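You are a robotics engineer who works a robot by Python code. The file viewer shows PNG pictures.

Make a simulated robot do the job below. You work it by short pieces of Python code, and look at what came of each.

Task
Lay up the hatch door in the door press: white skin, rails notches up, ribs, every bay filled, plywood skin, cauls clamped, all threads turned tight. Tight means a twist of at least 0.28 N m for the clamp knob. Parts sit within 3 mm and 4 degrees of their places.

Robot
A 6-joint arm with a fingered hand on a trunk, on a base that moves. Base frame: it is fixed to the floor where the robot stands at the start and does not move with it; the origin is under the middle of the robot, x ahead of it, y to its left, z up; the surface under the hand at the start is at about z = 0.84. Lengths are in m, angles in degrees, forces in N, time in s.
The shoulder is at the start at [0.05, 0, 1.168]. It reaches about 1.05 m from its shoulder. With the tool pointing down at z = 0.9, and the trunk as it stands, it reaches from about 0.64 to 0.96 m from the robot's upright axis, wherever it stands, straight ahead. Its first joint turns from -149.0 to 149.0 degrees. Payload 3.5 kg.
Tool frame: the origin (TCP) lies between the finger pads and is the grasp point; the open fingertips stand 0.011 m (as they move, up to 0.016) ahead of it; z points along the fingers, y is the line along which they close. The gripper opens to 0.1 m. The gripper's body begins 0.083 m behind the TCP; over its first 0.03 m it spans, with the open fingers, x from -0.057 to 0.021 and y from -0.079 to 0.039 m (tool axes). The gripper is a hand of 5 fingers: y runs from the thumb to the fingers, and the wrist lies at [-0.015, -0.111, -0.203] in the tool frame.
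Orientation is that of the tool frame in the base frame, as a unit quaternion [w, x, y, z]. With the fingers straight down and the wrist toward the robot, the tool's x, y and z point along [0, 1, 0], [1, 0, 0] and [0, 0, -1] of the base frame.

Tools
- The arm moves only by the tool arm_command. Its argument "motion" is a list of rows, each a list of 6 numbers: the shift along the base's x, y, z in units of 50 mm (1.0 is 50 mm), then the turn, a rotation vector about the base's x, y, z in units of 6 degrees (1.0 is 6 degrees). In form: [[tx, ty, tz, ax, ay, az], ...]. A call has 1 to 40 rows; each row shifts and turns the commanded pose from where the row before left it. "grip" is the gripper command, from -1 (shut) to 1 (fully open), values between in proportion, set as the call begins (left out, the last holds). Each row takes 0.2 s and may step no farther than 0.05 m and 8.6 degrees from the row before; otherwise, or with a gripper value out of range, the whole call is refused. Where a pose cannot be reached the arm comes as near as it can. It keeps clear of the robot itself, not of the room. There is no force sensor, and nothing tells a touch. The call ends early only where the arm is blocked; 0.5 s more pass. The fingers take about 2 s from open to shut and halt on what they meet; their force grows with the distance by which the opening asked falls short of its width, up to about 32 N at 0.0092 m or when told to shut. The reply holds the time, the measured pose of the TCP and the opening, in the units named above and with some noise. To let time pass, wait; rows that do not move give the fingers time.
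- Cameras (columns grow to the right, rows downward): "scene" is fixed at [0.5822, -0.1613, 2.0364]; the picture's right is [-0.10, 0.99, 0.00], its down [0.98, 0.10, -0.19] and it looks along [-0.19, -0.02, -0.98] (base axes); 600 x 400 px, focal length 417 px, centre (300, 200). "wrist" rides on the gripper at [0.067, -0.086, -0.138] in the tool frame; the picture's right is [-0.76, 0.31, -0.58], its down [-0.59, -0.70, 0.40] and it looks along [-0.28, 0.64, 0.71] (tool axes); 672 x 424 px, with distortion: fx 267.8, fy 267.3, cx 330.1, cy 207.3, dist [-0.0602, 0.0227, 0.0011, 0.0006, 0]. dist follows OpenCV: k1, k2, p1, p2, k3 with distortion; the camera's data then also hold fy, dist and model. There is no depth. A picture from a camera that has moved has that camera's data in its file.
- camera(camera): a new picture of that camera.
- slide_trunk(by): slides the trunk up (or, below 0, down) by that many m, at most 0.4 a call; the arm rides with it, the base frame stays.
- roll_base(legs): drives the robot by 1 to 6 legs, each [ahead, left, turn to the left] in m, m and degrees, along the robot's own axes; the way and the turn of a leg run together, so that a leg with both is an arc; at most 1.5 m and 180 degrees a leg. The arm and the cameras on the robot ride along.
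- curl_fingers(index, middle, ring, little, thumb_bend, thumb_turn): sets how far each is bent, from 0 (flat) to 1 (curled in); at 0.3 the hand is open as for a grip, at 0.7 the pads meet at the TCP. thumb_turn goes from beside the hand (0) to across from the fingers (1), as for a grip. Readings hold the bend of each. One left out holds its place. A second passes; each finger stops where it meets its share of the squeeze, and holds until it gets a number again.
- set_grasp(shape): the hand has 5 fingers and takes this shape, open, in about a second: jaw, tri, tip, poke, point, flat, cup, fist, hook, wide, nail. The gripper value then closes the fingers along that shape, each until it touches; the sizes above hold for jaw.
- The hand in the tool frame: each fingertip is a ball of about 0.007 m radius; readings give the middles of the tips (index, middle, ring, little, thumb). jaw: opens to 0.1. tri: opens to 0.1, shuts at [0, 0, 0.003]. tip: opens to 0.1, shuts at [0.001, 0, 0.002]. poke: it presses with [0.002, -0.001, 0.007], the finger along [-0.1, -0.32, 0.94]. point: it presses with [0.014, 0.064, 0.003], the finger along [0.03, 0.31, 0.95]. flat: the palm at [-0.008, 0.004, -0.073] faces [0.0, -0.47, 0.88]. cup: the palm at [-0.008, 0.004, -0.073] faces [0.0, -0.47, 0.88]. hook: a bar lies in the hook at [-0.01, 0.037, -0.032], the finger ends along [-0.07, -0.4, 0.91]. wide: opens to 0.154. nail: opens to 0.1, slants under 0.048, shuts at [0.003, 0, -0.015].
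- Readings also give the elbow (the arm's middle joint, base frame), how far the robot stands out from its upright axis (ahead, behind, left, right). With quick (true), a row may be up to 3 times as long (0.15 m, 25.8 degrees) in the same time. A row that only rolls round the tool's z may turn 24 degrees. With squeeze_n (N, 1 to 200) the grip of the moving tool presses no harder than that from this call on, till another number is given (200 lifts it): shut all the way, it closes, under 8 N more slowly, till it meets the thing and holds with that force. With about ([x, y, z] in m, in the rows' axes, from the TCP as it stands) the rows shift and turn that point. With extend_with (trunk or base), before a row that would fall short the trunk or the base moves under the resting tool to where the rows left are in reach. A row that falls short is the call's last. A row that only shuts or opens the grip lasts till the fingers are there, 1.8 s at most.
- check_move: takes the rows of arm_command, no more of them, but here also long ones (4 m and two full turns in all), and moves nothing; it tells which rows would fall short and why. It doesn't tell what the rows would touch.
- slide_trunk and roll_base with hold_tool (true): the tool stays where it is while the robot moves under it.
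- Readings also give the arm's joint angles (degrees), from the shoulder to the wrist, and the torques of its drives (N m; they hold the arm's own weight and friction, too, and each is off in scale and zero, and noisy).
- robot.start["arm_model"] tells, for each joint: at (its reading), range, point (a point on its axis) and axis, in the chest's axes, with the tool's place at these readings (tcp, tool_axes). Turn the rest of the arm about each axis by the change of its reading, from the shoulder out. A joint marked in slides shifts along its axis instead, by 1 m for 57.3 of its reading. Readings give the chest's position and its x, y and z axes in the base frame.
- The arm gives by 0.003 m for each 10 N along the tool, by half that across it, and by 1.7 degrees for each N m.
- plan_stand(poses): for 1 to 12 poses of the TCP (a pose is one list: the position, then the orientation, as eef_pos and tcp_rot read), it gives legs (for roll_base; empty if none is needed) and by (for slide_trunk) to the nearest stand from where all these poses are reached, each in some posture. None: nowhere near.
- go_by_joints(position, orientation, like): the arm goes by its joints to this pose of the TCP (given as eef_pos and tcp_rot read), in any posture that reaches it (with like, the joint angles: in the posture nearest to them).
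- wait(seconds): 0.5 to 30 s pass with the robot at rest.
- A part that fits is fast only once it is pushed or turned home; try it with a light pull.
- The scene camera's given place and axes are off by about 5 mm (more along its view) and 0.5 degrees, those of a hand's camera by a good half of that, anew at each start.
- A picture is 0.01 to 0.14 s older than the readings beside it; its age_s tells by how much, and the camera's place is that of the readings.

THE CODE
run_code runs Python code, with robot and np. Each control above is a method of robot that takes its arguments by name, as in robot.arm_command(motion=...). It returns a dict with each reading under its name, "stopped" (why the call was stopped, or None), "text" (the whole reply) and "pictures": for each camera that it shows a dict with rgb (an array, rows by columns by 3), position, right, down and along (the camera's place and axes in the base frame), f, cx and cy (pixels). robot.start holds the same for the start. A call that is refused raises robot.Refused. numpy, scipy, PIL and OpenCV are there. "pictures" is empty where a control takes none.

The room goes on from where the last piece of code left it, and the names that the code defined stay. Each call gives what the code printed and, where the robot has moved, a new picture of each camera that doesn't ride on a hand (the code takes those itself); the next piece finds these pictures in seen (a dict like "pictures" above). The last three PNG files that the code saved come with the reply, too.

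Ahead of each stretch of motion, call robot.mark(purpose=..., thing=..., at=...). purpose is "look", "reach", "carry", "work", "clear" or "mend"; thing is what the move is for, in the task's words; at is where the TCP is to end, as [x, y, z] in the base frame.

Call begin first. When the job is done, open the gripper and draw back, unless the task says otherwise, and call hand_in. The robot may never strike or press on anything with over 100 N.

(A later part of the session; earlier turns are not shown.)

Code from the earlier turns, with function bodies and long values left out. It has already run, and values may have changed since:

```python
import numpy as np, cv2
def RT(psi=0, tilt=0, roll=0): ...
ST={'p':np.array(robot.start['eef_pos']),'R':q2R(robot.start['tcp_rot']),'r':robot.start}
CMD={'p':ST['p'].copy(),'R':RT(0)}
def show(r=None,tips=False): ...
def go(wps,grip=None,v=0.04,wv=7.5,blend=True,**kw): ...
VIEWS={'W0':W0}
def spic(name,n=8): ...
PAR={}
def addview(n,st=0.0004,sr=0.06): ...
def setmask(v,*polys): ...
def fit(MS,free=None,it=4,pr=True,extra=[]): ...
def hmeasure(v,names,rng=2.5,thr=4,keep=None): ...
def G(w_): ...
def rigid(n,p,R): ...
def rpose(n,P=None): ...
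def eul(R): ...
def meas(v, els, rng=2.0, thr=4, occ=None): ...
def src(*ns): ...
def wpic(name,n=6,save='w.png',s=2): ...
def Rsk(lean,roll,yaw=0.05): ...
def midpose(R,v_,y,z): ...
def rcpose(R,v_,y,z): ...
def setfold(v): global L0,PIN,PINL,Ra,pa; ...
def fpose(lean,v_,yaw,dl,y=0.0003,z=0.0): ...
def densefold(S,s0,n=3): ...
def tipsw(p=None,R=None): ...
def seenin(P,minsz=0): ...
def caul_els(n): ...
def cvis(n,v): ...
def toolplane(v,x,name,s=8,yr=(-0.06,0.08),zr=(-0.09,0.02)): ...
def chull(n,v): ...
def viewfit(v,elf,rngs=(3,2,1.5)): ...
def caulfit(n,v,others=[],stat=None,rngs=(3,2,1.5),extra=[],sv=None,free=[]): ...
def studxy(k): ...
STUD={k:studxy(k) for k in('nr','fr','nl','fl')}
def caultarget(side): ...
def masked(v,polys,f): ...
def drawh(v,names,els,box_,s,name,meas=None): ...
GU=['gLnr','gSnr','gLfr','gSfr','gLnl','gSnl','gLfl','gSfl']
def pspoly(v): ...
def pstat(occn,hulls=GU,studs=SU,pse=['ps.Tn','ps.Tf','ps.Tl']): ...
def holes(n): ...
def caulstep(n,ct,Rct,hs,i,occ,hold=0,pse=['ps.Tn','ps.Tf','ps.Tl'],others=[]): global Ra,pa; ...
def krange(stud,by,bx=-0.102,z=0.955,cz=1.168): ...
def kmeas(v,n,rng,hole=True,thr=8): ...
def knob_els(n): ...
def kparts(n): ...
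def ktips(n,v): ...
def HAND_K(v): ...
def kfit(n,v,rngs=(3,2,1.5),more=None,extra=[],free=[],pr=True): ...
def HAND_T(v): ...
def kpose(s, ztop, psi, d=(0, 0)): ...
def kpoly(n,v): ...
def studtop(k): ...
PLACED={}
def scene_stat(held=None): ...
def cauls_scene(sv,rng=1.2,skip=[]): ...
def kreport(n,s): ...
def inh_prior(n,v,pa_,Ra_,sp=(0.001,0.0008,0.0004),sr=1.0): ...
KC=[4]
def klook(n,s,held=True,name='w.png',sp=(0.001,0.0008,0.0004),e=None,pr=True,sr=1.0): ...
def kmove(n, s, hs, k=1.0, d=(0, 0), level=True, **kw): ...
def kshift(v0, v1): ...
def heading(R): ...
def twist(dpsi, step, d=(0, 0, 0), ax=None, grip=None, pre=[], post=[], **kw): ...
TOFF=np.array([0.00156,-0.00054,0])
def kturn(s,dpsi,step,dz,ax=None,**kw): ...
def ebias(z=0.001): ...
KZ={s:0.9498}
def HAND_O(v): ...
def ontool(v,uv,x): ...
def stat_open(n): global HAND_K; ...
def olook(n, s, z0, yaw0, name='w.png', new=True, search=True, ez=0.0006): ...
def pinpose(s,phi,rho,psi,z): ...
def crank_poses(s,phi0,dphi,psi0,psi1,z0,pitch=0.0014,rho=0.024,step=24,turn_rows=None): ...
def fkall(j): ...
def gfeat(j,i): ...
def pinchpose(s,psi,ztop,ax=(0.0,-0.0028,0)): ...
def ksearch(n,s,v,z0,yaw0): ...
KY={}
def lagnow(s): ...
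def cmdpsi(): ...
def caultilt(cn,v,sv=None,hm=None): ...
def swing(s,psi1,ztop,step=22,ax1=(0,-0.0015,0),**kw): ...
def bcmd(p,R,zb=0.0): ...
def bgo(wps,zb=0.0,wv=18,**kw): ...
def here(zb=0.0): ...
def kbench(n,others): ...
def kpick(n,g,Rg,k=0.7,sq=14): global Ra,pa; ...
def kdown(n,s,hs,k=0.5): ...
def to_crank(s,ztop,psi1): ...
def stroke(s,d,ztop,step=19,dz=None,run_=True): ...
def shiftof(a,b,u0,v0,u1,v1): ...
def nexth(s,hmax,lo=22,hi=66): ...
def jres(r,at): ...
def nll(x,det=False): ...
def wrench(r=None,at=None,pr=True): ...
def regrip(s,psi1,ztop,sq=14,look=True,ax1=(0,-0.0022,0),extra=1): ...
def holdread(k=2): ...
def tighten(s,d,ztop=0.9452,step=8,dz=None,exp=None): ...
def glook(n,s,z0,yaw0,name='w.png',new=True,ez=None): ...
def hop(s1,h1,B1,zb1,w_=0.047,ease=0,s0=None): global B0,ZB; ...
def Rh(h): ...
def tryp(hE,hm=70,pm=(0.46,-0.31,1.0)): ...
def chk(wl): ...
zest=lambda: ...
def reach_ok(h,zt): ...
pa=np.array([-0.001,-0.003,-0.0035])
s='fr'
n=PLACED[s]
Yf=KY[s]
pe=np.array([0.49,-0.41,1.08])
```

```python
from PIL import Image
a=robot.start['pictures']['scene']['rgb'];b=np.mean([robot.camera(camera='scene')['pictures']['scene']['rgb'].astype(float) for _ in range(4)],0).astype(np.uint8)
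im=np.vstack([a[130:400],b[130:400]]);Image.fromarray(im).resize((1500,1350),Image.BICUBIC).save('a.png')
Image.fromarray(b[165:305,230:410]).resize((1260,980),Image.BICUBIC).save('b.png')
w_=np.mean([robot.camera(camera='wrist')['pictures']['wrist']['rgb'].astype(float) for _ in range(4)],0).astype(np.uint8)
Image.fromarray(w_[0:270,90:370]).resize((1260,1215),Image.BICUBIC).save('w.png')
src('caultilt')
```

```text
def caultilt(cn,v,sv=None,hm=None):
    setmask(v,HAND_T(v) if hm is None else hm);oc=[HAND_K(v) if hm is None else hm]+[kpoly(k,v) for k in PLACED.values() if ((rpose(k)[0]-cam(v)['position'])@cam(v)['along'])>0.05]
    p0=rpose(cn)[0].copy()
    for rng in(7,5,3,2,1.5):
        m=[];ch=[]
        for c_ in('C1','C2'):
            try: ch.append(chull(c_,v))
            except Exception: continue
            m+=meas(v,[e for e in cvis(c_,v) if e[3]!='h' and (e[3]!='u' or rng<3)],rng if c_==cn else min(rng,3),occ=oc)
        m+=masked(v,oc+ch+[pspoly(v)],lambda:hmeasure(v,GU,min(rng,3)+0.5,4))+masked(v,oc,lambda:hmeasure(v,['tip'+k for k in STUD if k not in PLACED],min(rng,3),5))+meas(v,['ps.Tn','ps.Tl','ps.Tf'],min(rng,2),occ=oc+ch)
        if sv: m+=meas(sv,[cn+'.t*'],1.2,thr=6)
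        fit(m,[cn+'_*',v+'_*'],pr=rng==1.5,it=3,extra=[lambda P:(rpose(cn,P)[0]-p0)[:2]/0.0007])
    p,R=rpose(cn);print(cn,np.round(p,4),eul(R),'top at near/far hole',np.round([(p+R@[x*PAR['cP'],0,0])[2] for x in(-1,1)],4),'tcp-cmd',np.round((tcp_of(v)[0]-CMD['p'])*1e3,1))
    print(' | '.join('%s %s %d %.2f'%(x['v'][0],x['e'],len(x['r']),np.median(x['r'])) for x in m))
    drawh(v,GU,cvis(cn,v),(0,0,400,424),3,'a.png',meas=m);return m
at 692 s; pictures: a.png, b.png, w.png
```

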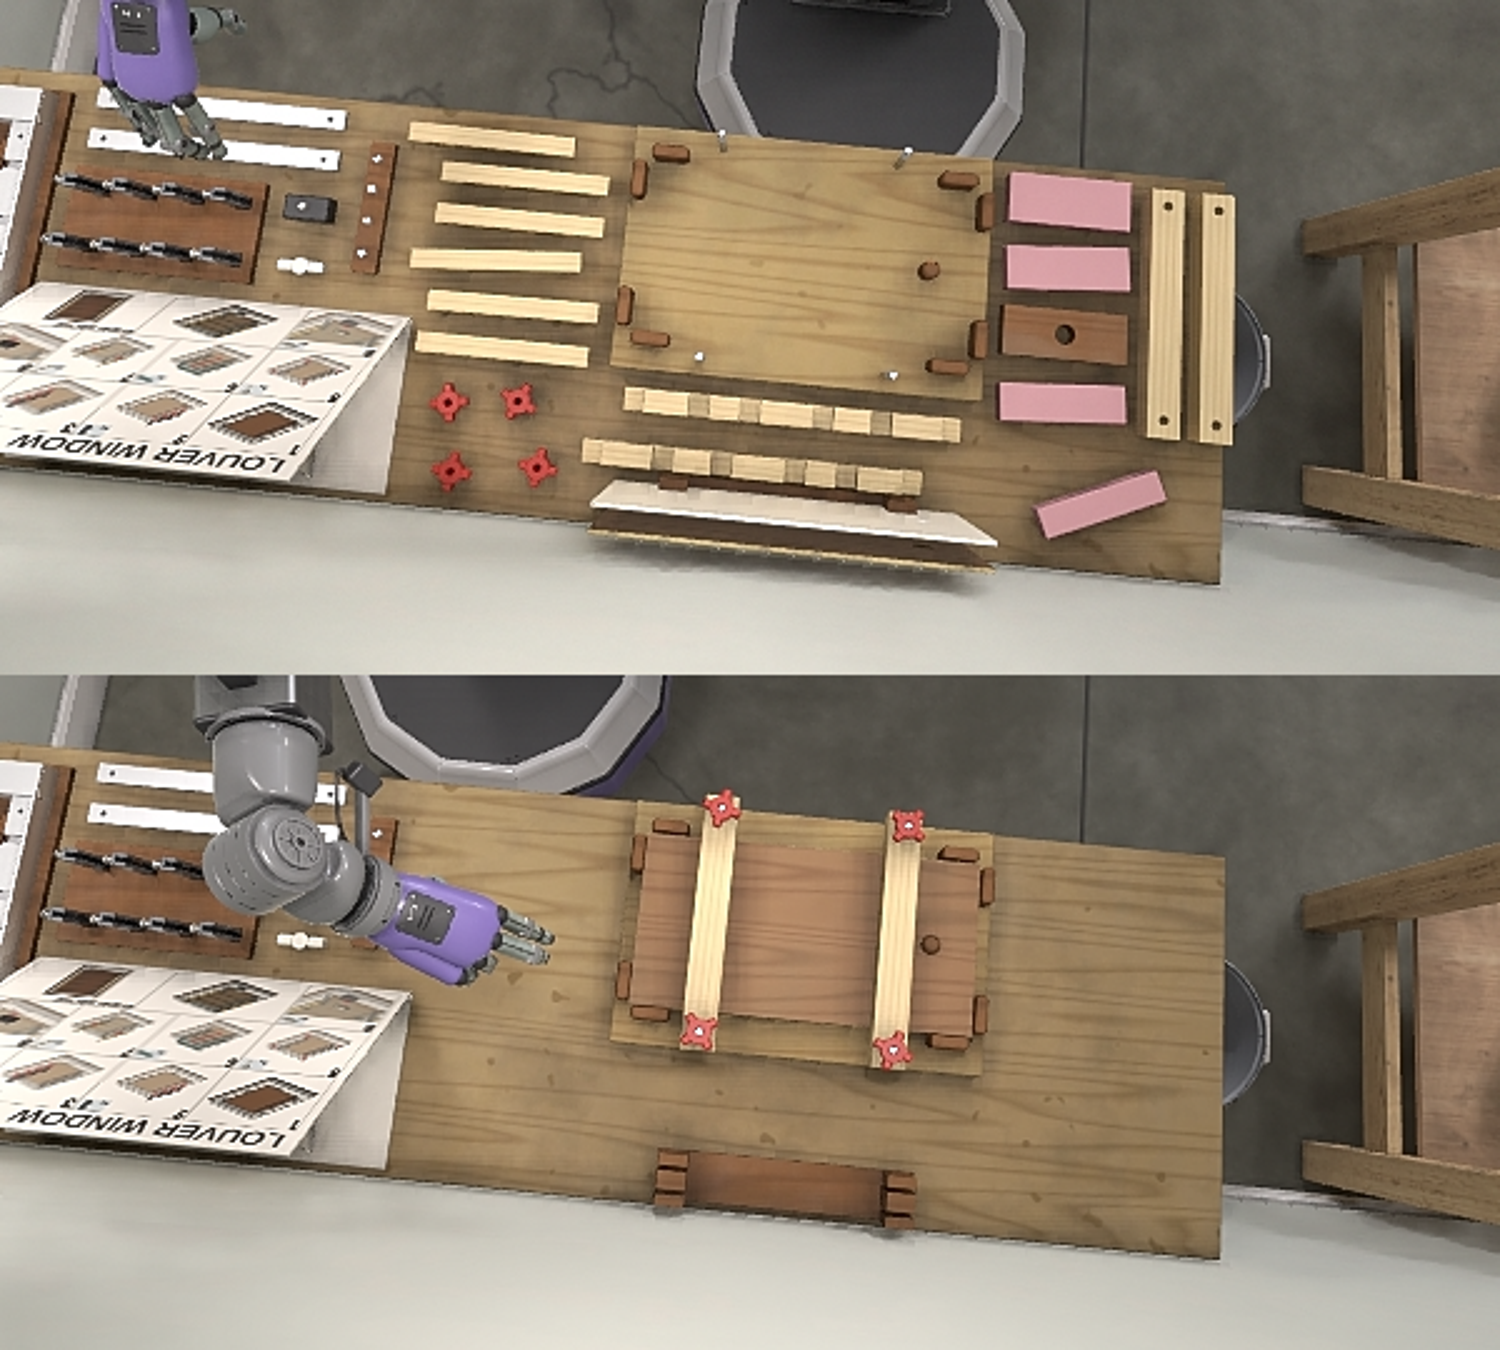

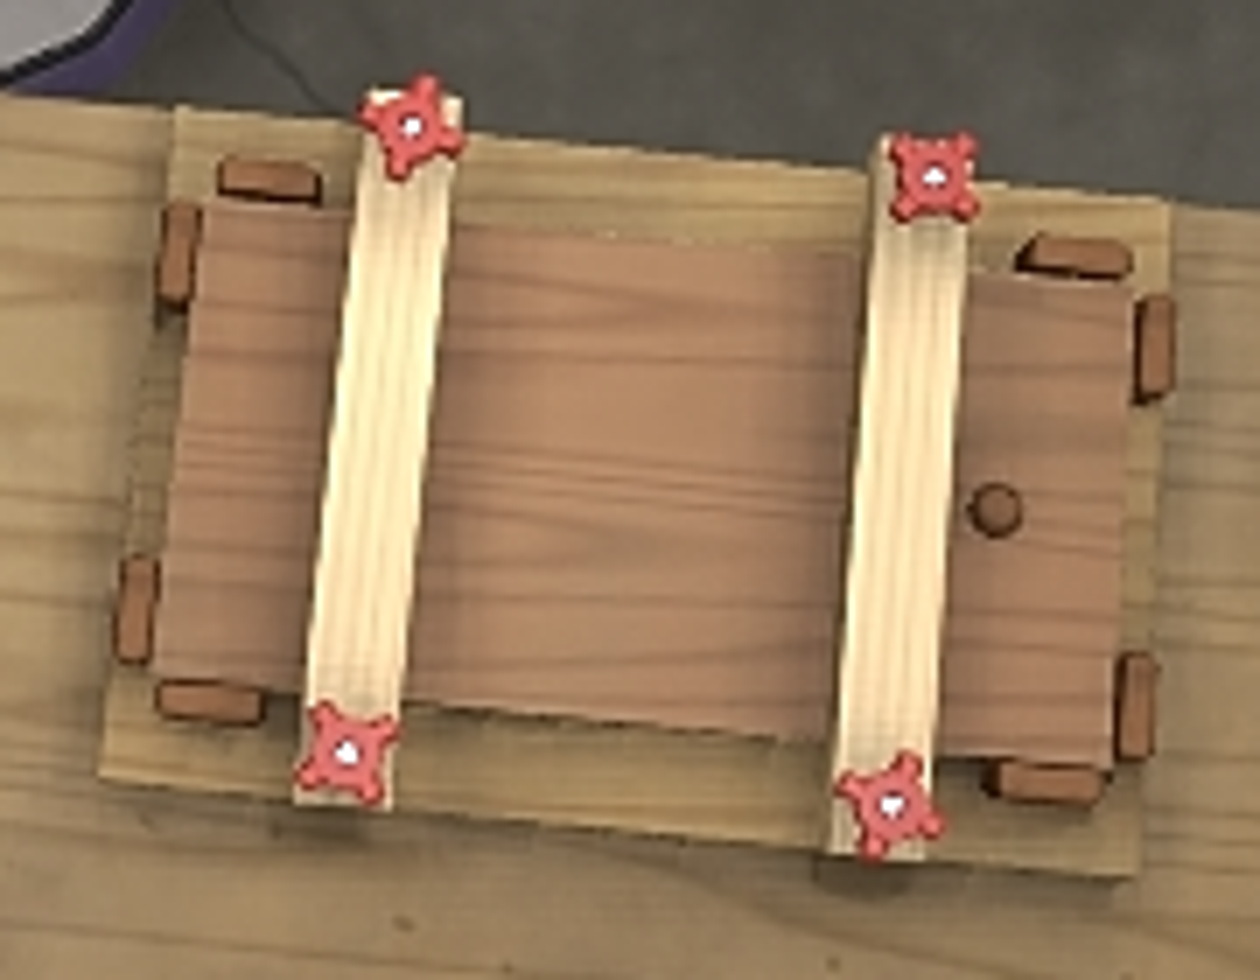

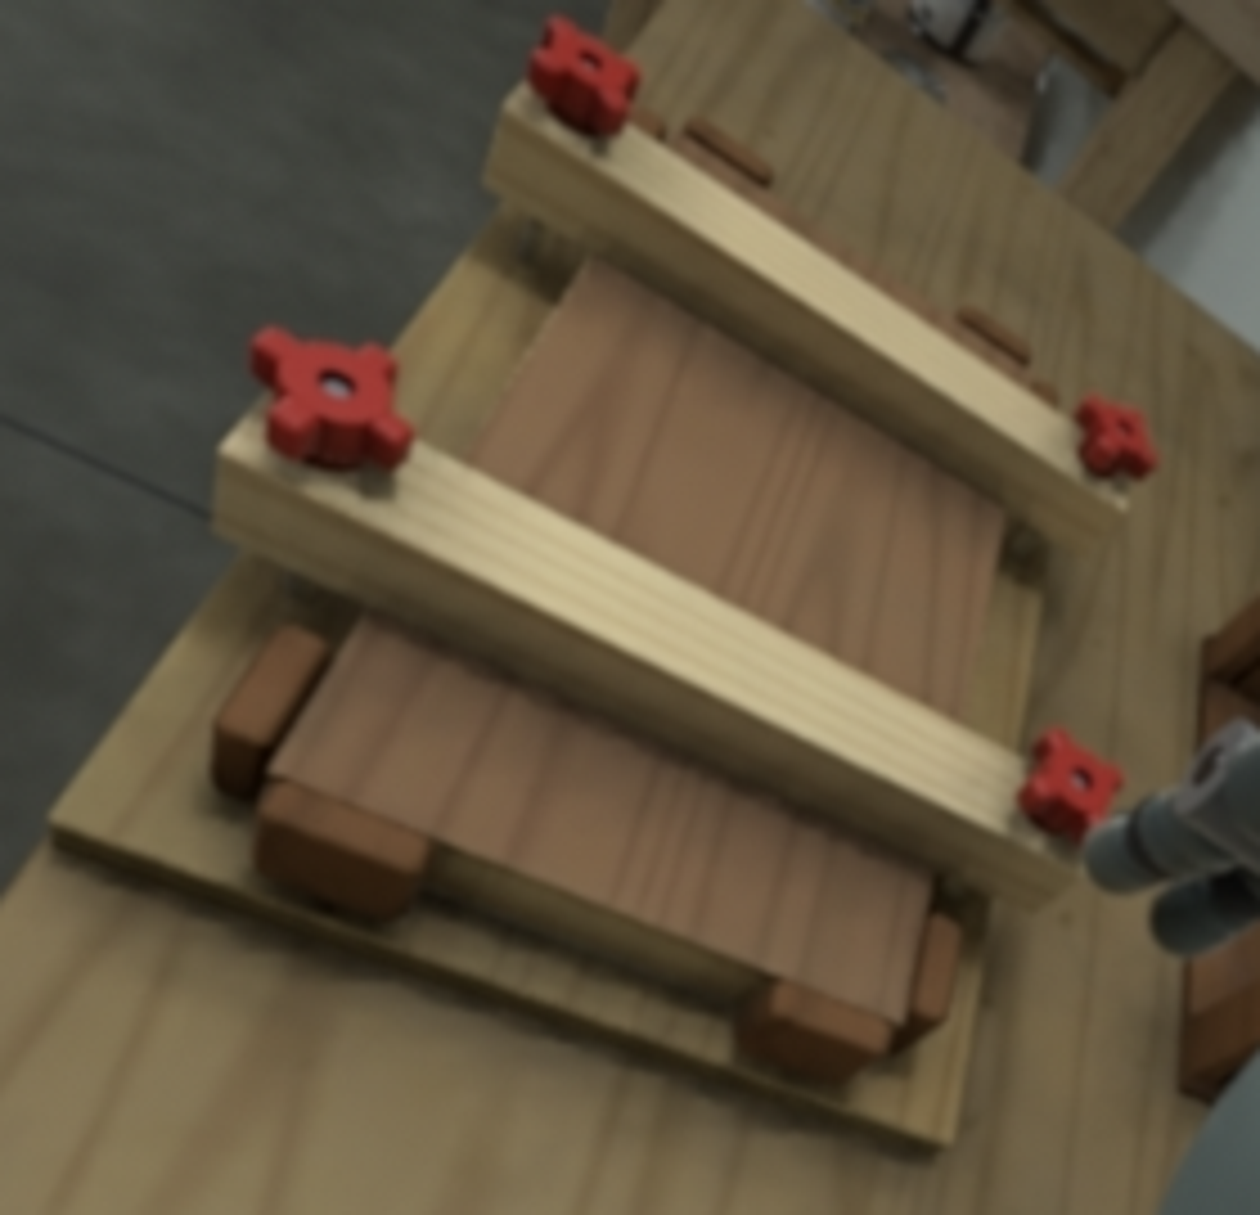

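```python
KC[0]+=1;v='WK%d'%KC[0];wpic(v,save=None);addview(v,0.002,0.15)
for cn in('C2','C1'):
    try: caultilt(cn,v)
    except Exception as ex_: print(cn,'fit failed',ex_)
print(KZ)
```

```text
n 445 med|r| 0.279 out 0.088
C2 [ 0.4496 -0.014   0.9266] [0.55 2.04 3.33] top at near/far hole [0.9308 0.9224] tcp-cmd [ 0.4 -6.4 -2. ]
W C1.tn 3 0.27 | W C1.tr 55 0.13 | W C1.tl 44 -0.14 | W C1.ur 31 -0.62 | W C1.vnr 8 -0.08 | W C1.vfr 4 -0.97 | W C2.tr 51 -0.08 | W C2.tl 43 -0.13 | W C2.ur 55 0.67 | W C2.vnr 8 0.01 | W gLnr 31 -0.31 | W gSnr 16 0.41 | W gLfr 19 0.07 | W gSfr 26 -1.38 | W gSnl 10 0.30 | W gSfl 5 0.01 | W ps.Tn 14 -0.56 | W ps.Tf 22 -0.31
n 454 med|r| 0.212 out 0.123
C1 [ 0.4504 -0.2137  0.9246] [ 0.6  -0.71 -0.33] top at near/far hole [0.9232 0.9261] tcp-cmd [ 1.  -5.2 -2.1]
W C1.tn 4 0.04 | W C1.tr 55 0.03 | W C1.tl 43 0.07 | W C1.ur 37 -0.77 | W C1.vnr 8 0.07 | W C1.vfr 3 -0.07 | W C2.tr 48 -0.18 | W C2.tl 42 -0.15 | W C2.ur 55 0.55 | W C2.vnr 8 -0.24 | W gLnr 27 0.17 | W gSnr 30 -1.94 | W gLfr 18 0.13 | W gSfr 27 -0.79 | W gSnl 7 0.37 | W gSfl 5 -0.07 | W ps.Tn 14 -0.10 | W ps.Tf 23 -0.16
{'fr': 0.9453, 'fl': 0.9452, 'nl': 0.9449, 'nr': 0.9451}
at 692 s; pictures: a.png
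```

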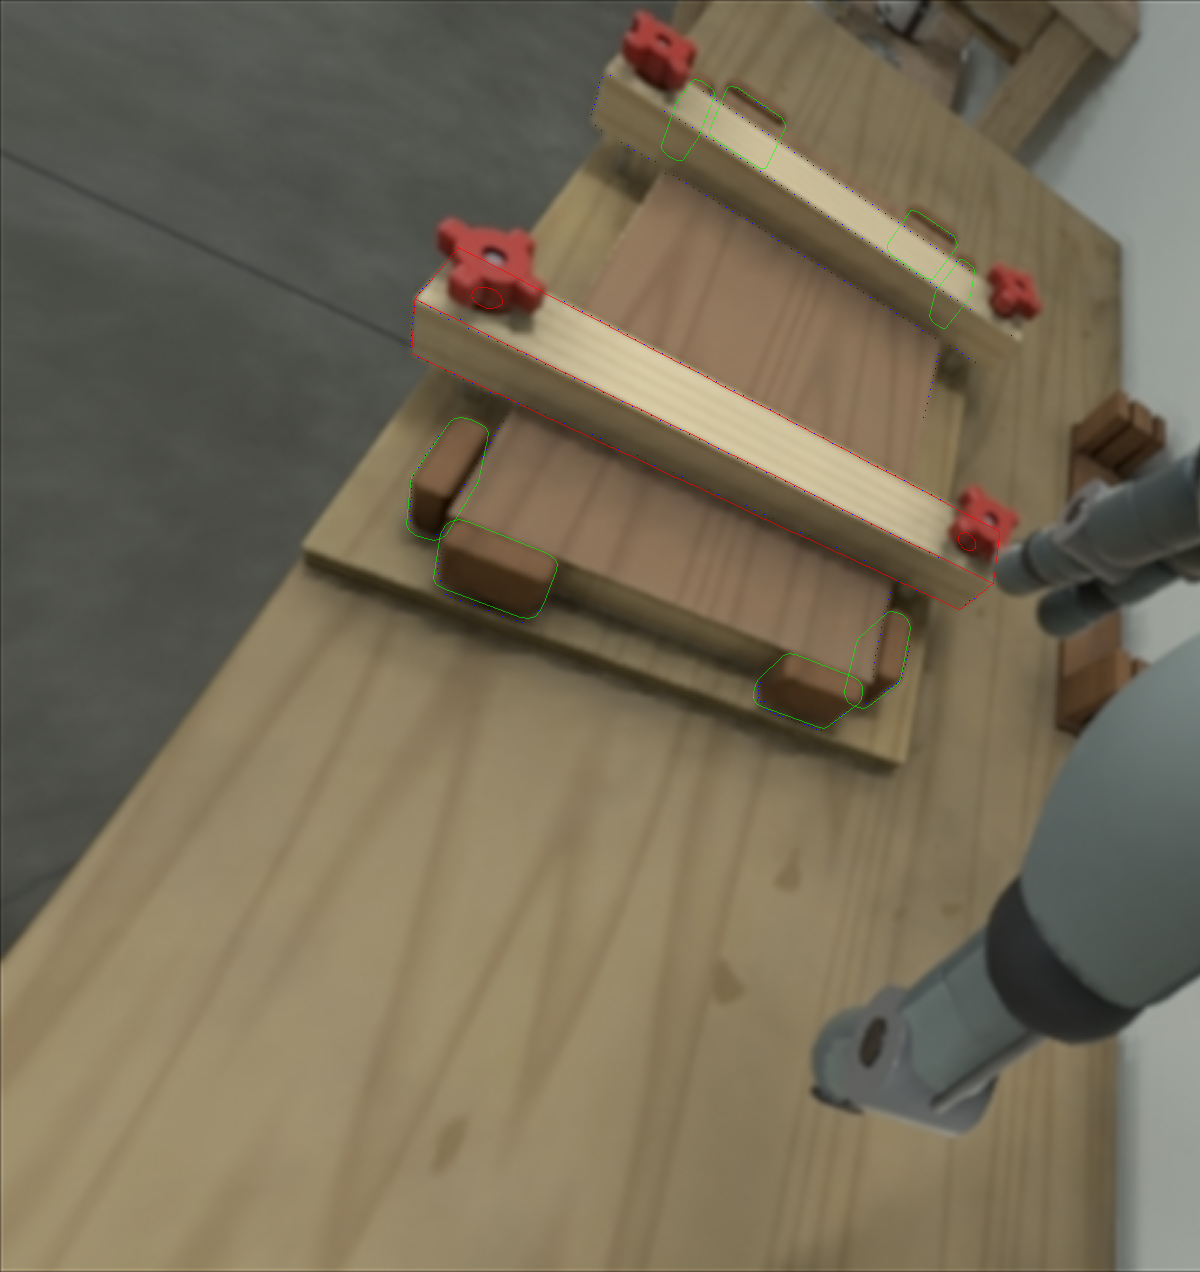

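```python
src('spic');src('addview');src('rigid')
for cn,sa,sb in(('C1','nr','fr'),('C2','nl','fl')):
    rigid(cn,np.r_[(STUD[sa][:2]+STUD[sb][:2])/2,0.9229],np.eye(3))
print([k for k in VIEWS if k.startswith('S')][-5:])
```

```text
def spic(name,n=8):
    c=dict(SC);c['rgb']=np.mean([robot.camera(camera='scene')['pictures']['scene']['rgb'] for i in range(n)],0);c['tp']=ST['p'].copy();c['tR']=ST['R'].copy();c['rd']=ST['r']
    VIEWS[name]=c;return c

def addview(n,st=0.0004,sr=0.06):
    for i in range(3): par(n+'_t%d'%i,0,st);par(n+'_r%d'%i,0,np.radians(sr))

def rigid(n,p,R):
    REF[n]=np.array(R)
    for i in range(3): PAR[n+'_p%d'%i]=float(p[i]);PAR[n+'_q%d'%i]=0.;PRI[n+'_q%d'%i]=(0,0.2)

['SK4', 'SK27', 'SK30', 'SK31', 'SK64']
at 692 s; pictures: none, as the robot has not moved
```

```python
spic('SKF',n=12)
KC[0]+=1;v='WK%d'%KC[0];wpic(v,save=None);addview(v,0.002,0.15);setmask(v,HAND_T(v))
oc=[HAND_K(v)]+[kpoly(k,v) for k in PLACED.values()]
P0={cn:rpose(cn)[0].copy() for cn in('C1','C2')}
for rng in(5,3,2,1.5):
    ch=[chull(c_,v) for c_ in P0];m=[]
    for c_ in P0:
        m+=meas(v,[e for e in cvis(c_,v) if e[3]!='h' and e[3]!='u'],rng,occ=oc)
        m+=meas('SKF',[c_+'.tl',c_+'.tr'],1.2,thr=6)
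    m+=masked(v,oc+ch+[pspoly(v)],lambda:hmeasure(v,GU,min(rng,3)+0.5,4))+meas(v,['ps.Tn','ps.Tl','ps.Tf'],min(rng,2),occ=oc+ch)
    fit(m,['C1_*','C2_*',v+'_*'],pr=rng==1.5,it=3,extra=[lambda P:np.concatenate([np.r_[(rpose(c_,P)[0]-P0[c_])[:2]/0.0007,P[c_+'_q2']/0.005] for c_ in P0])])
for cn in P0:
    p,R=rpose(cn);print(cn,np.round(p,4),eul(R),'top at near/far hole',np.round([(p+R@[x*PAR['cP'],0,0])[2] for x in(-1,1)],4))
print('view',np.round([PAR[v+'_t%d'%k]*1e3 for k in range(3)],1),np.round(np.degrees([PAR[v+'_r%d'%k] for k in range(3)]),2))
drawh(v,GU,cvis('C1',v)+cvis('C2',v),(90,0,370,270),4,'a.png',meas=m)
```

```text
n 614 med|r| 0.124 out 0.042
C1 [ 0.452  -0.2128  0.9259] [ 0.28  0.21 -0.04] top at near/far hole [0.9263 0.9255]
C2 [ 0.4518 -0.014   0.9277] [0.23 0.27 0.06] top at near/far hole [0.9282 0.9271]
view [-0.8 -1.4  0.7] [ 0.47  0.18 -0.14]
at 692 s; pictures: a.png
```

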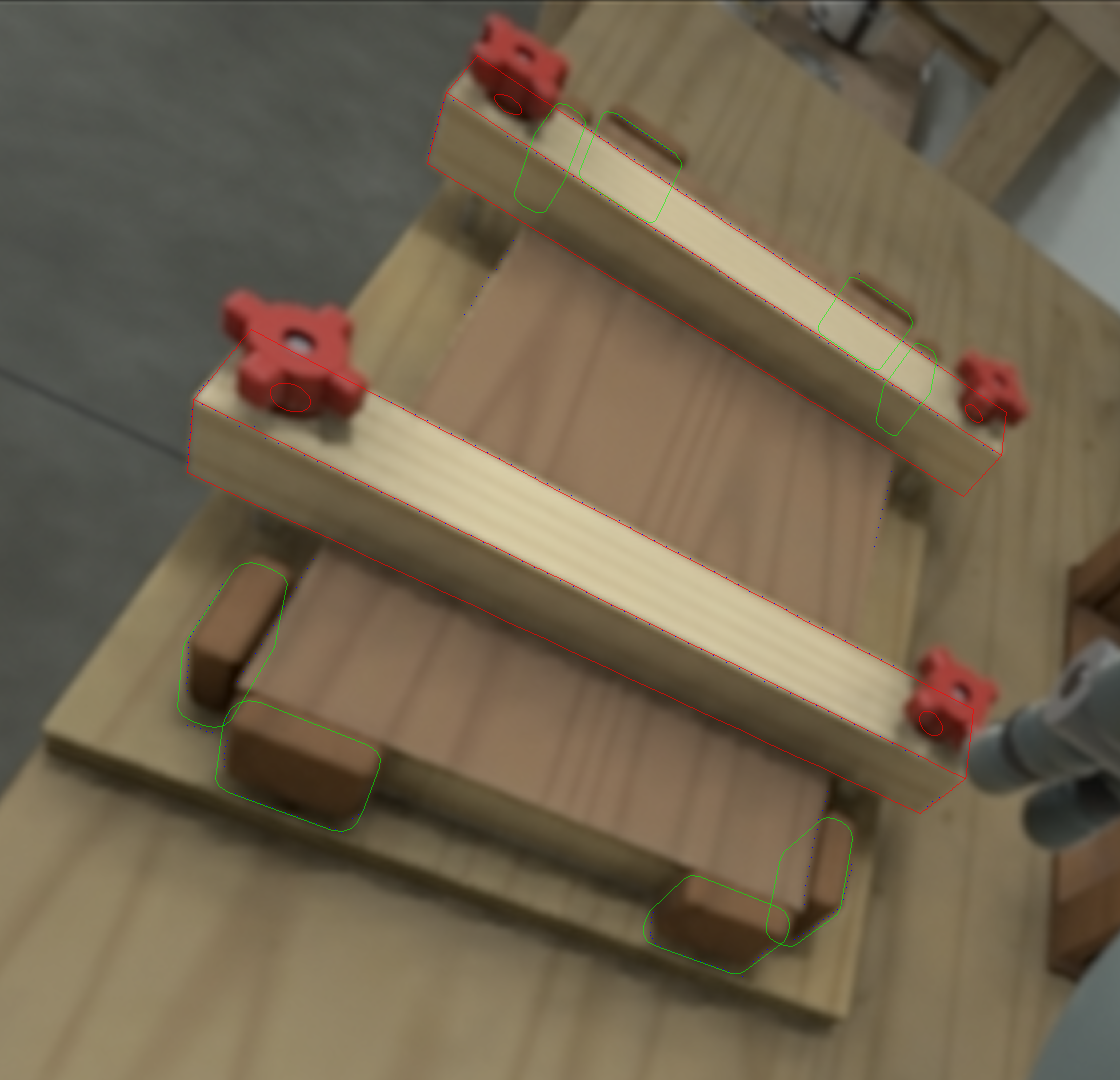

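Request:
hand_in()

```text
Handed in.
```

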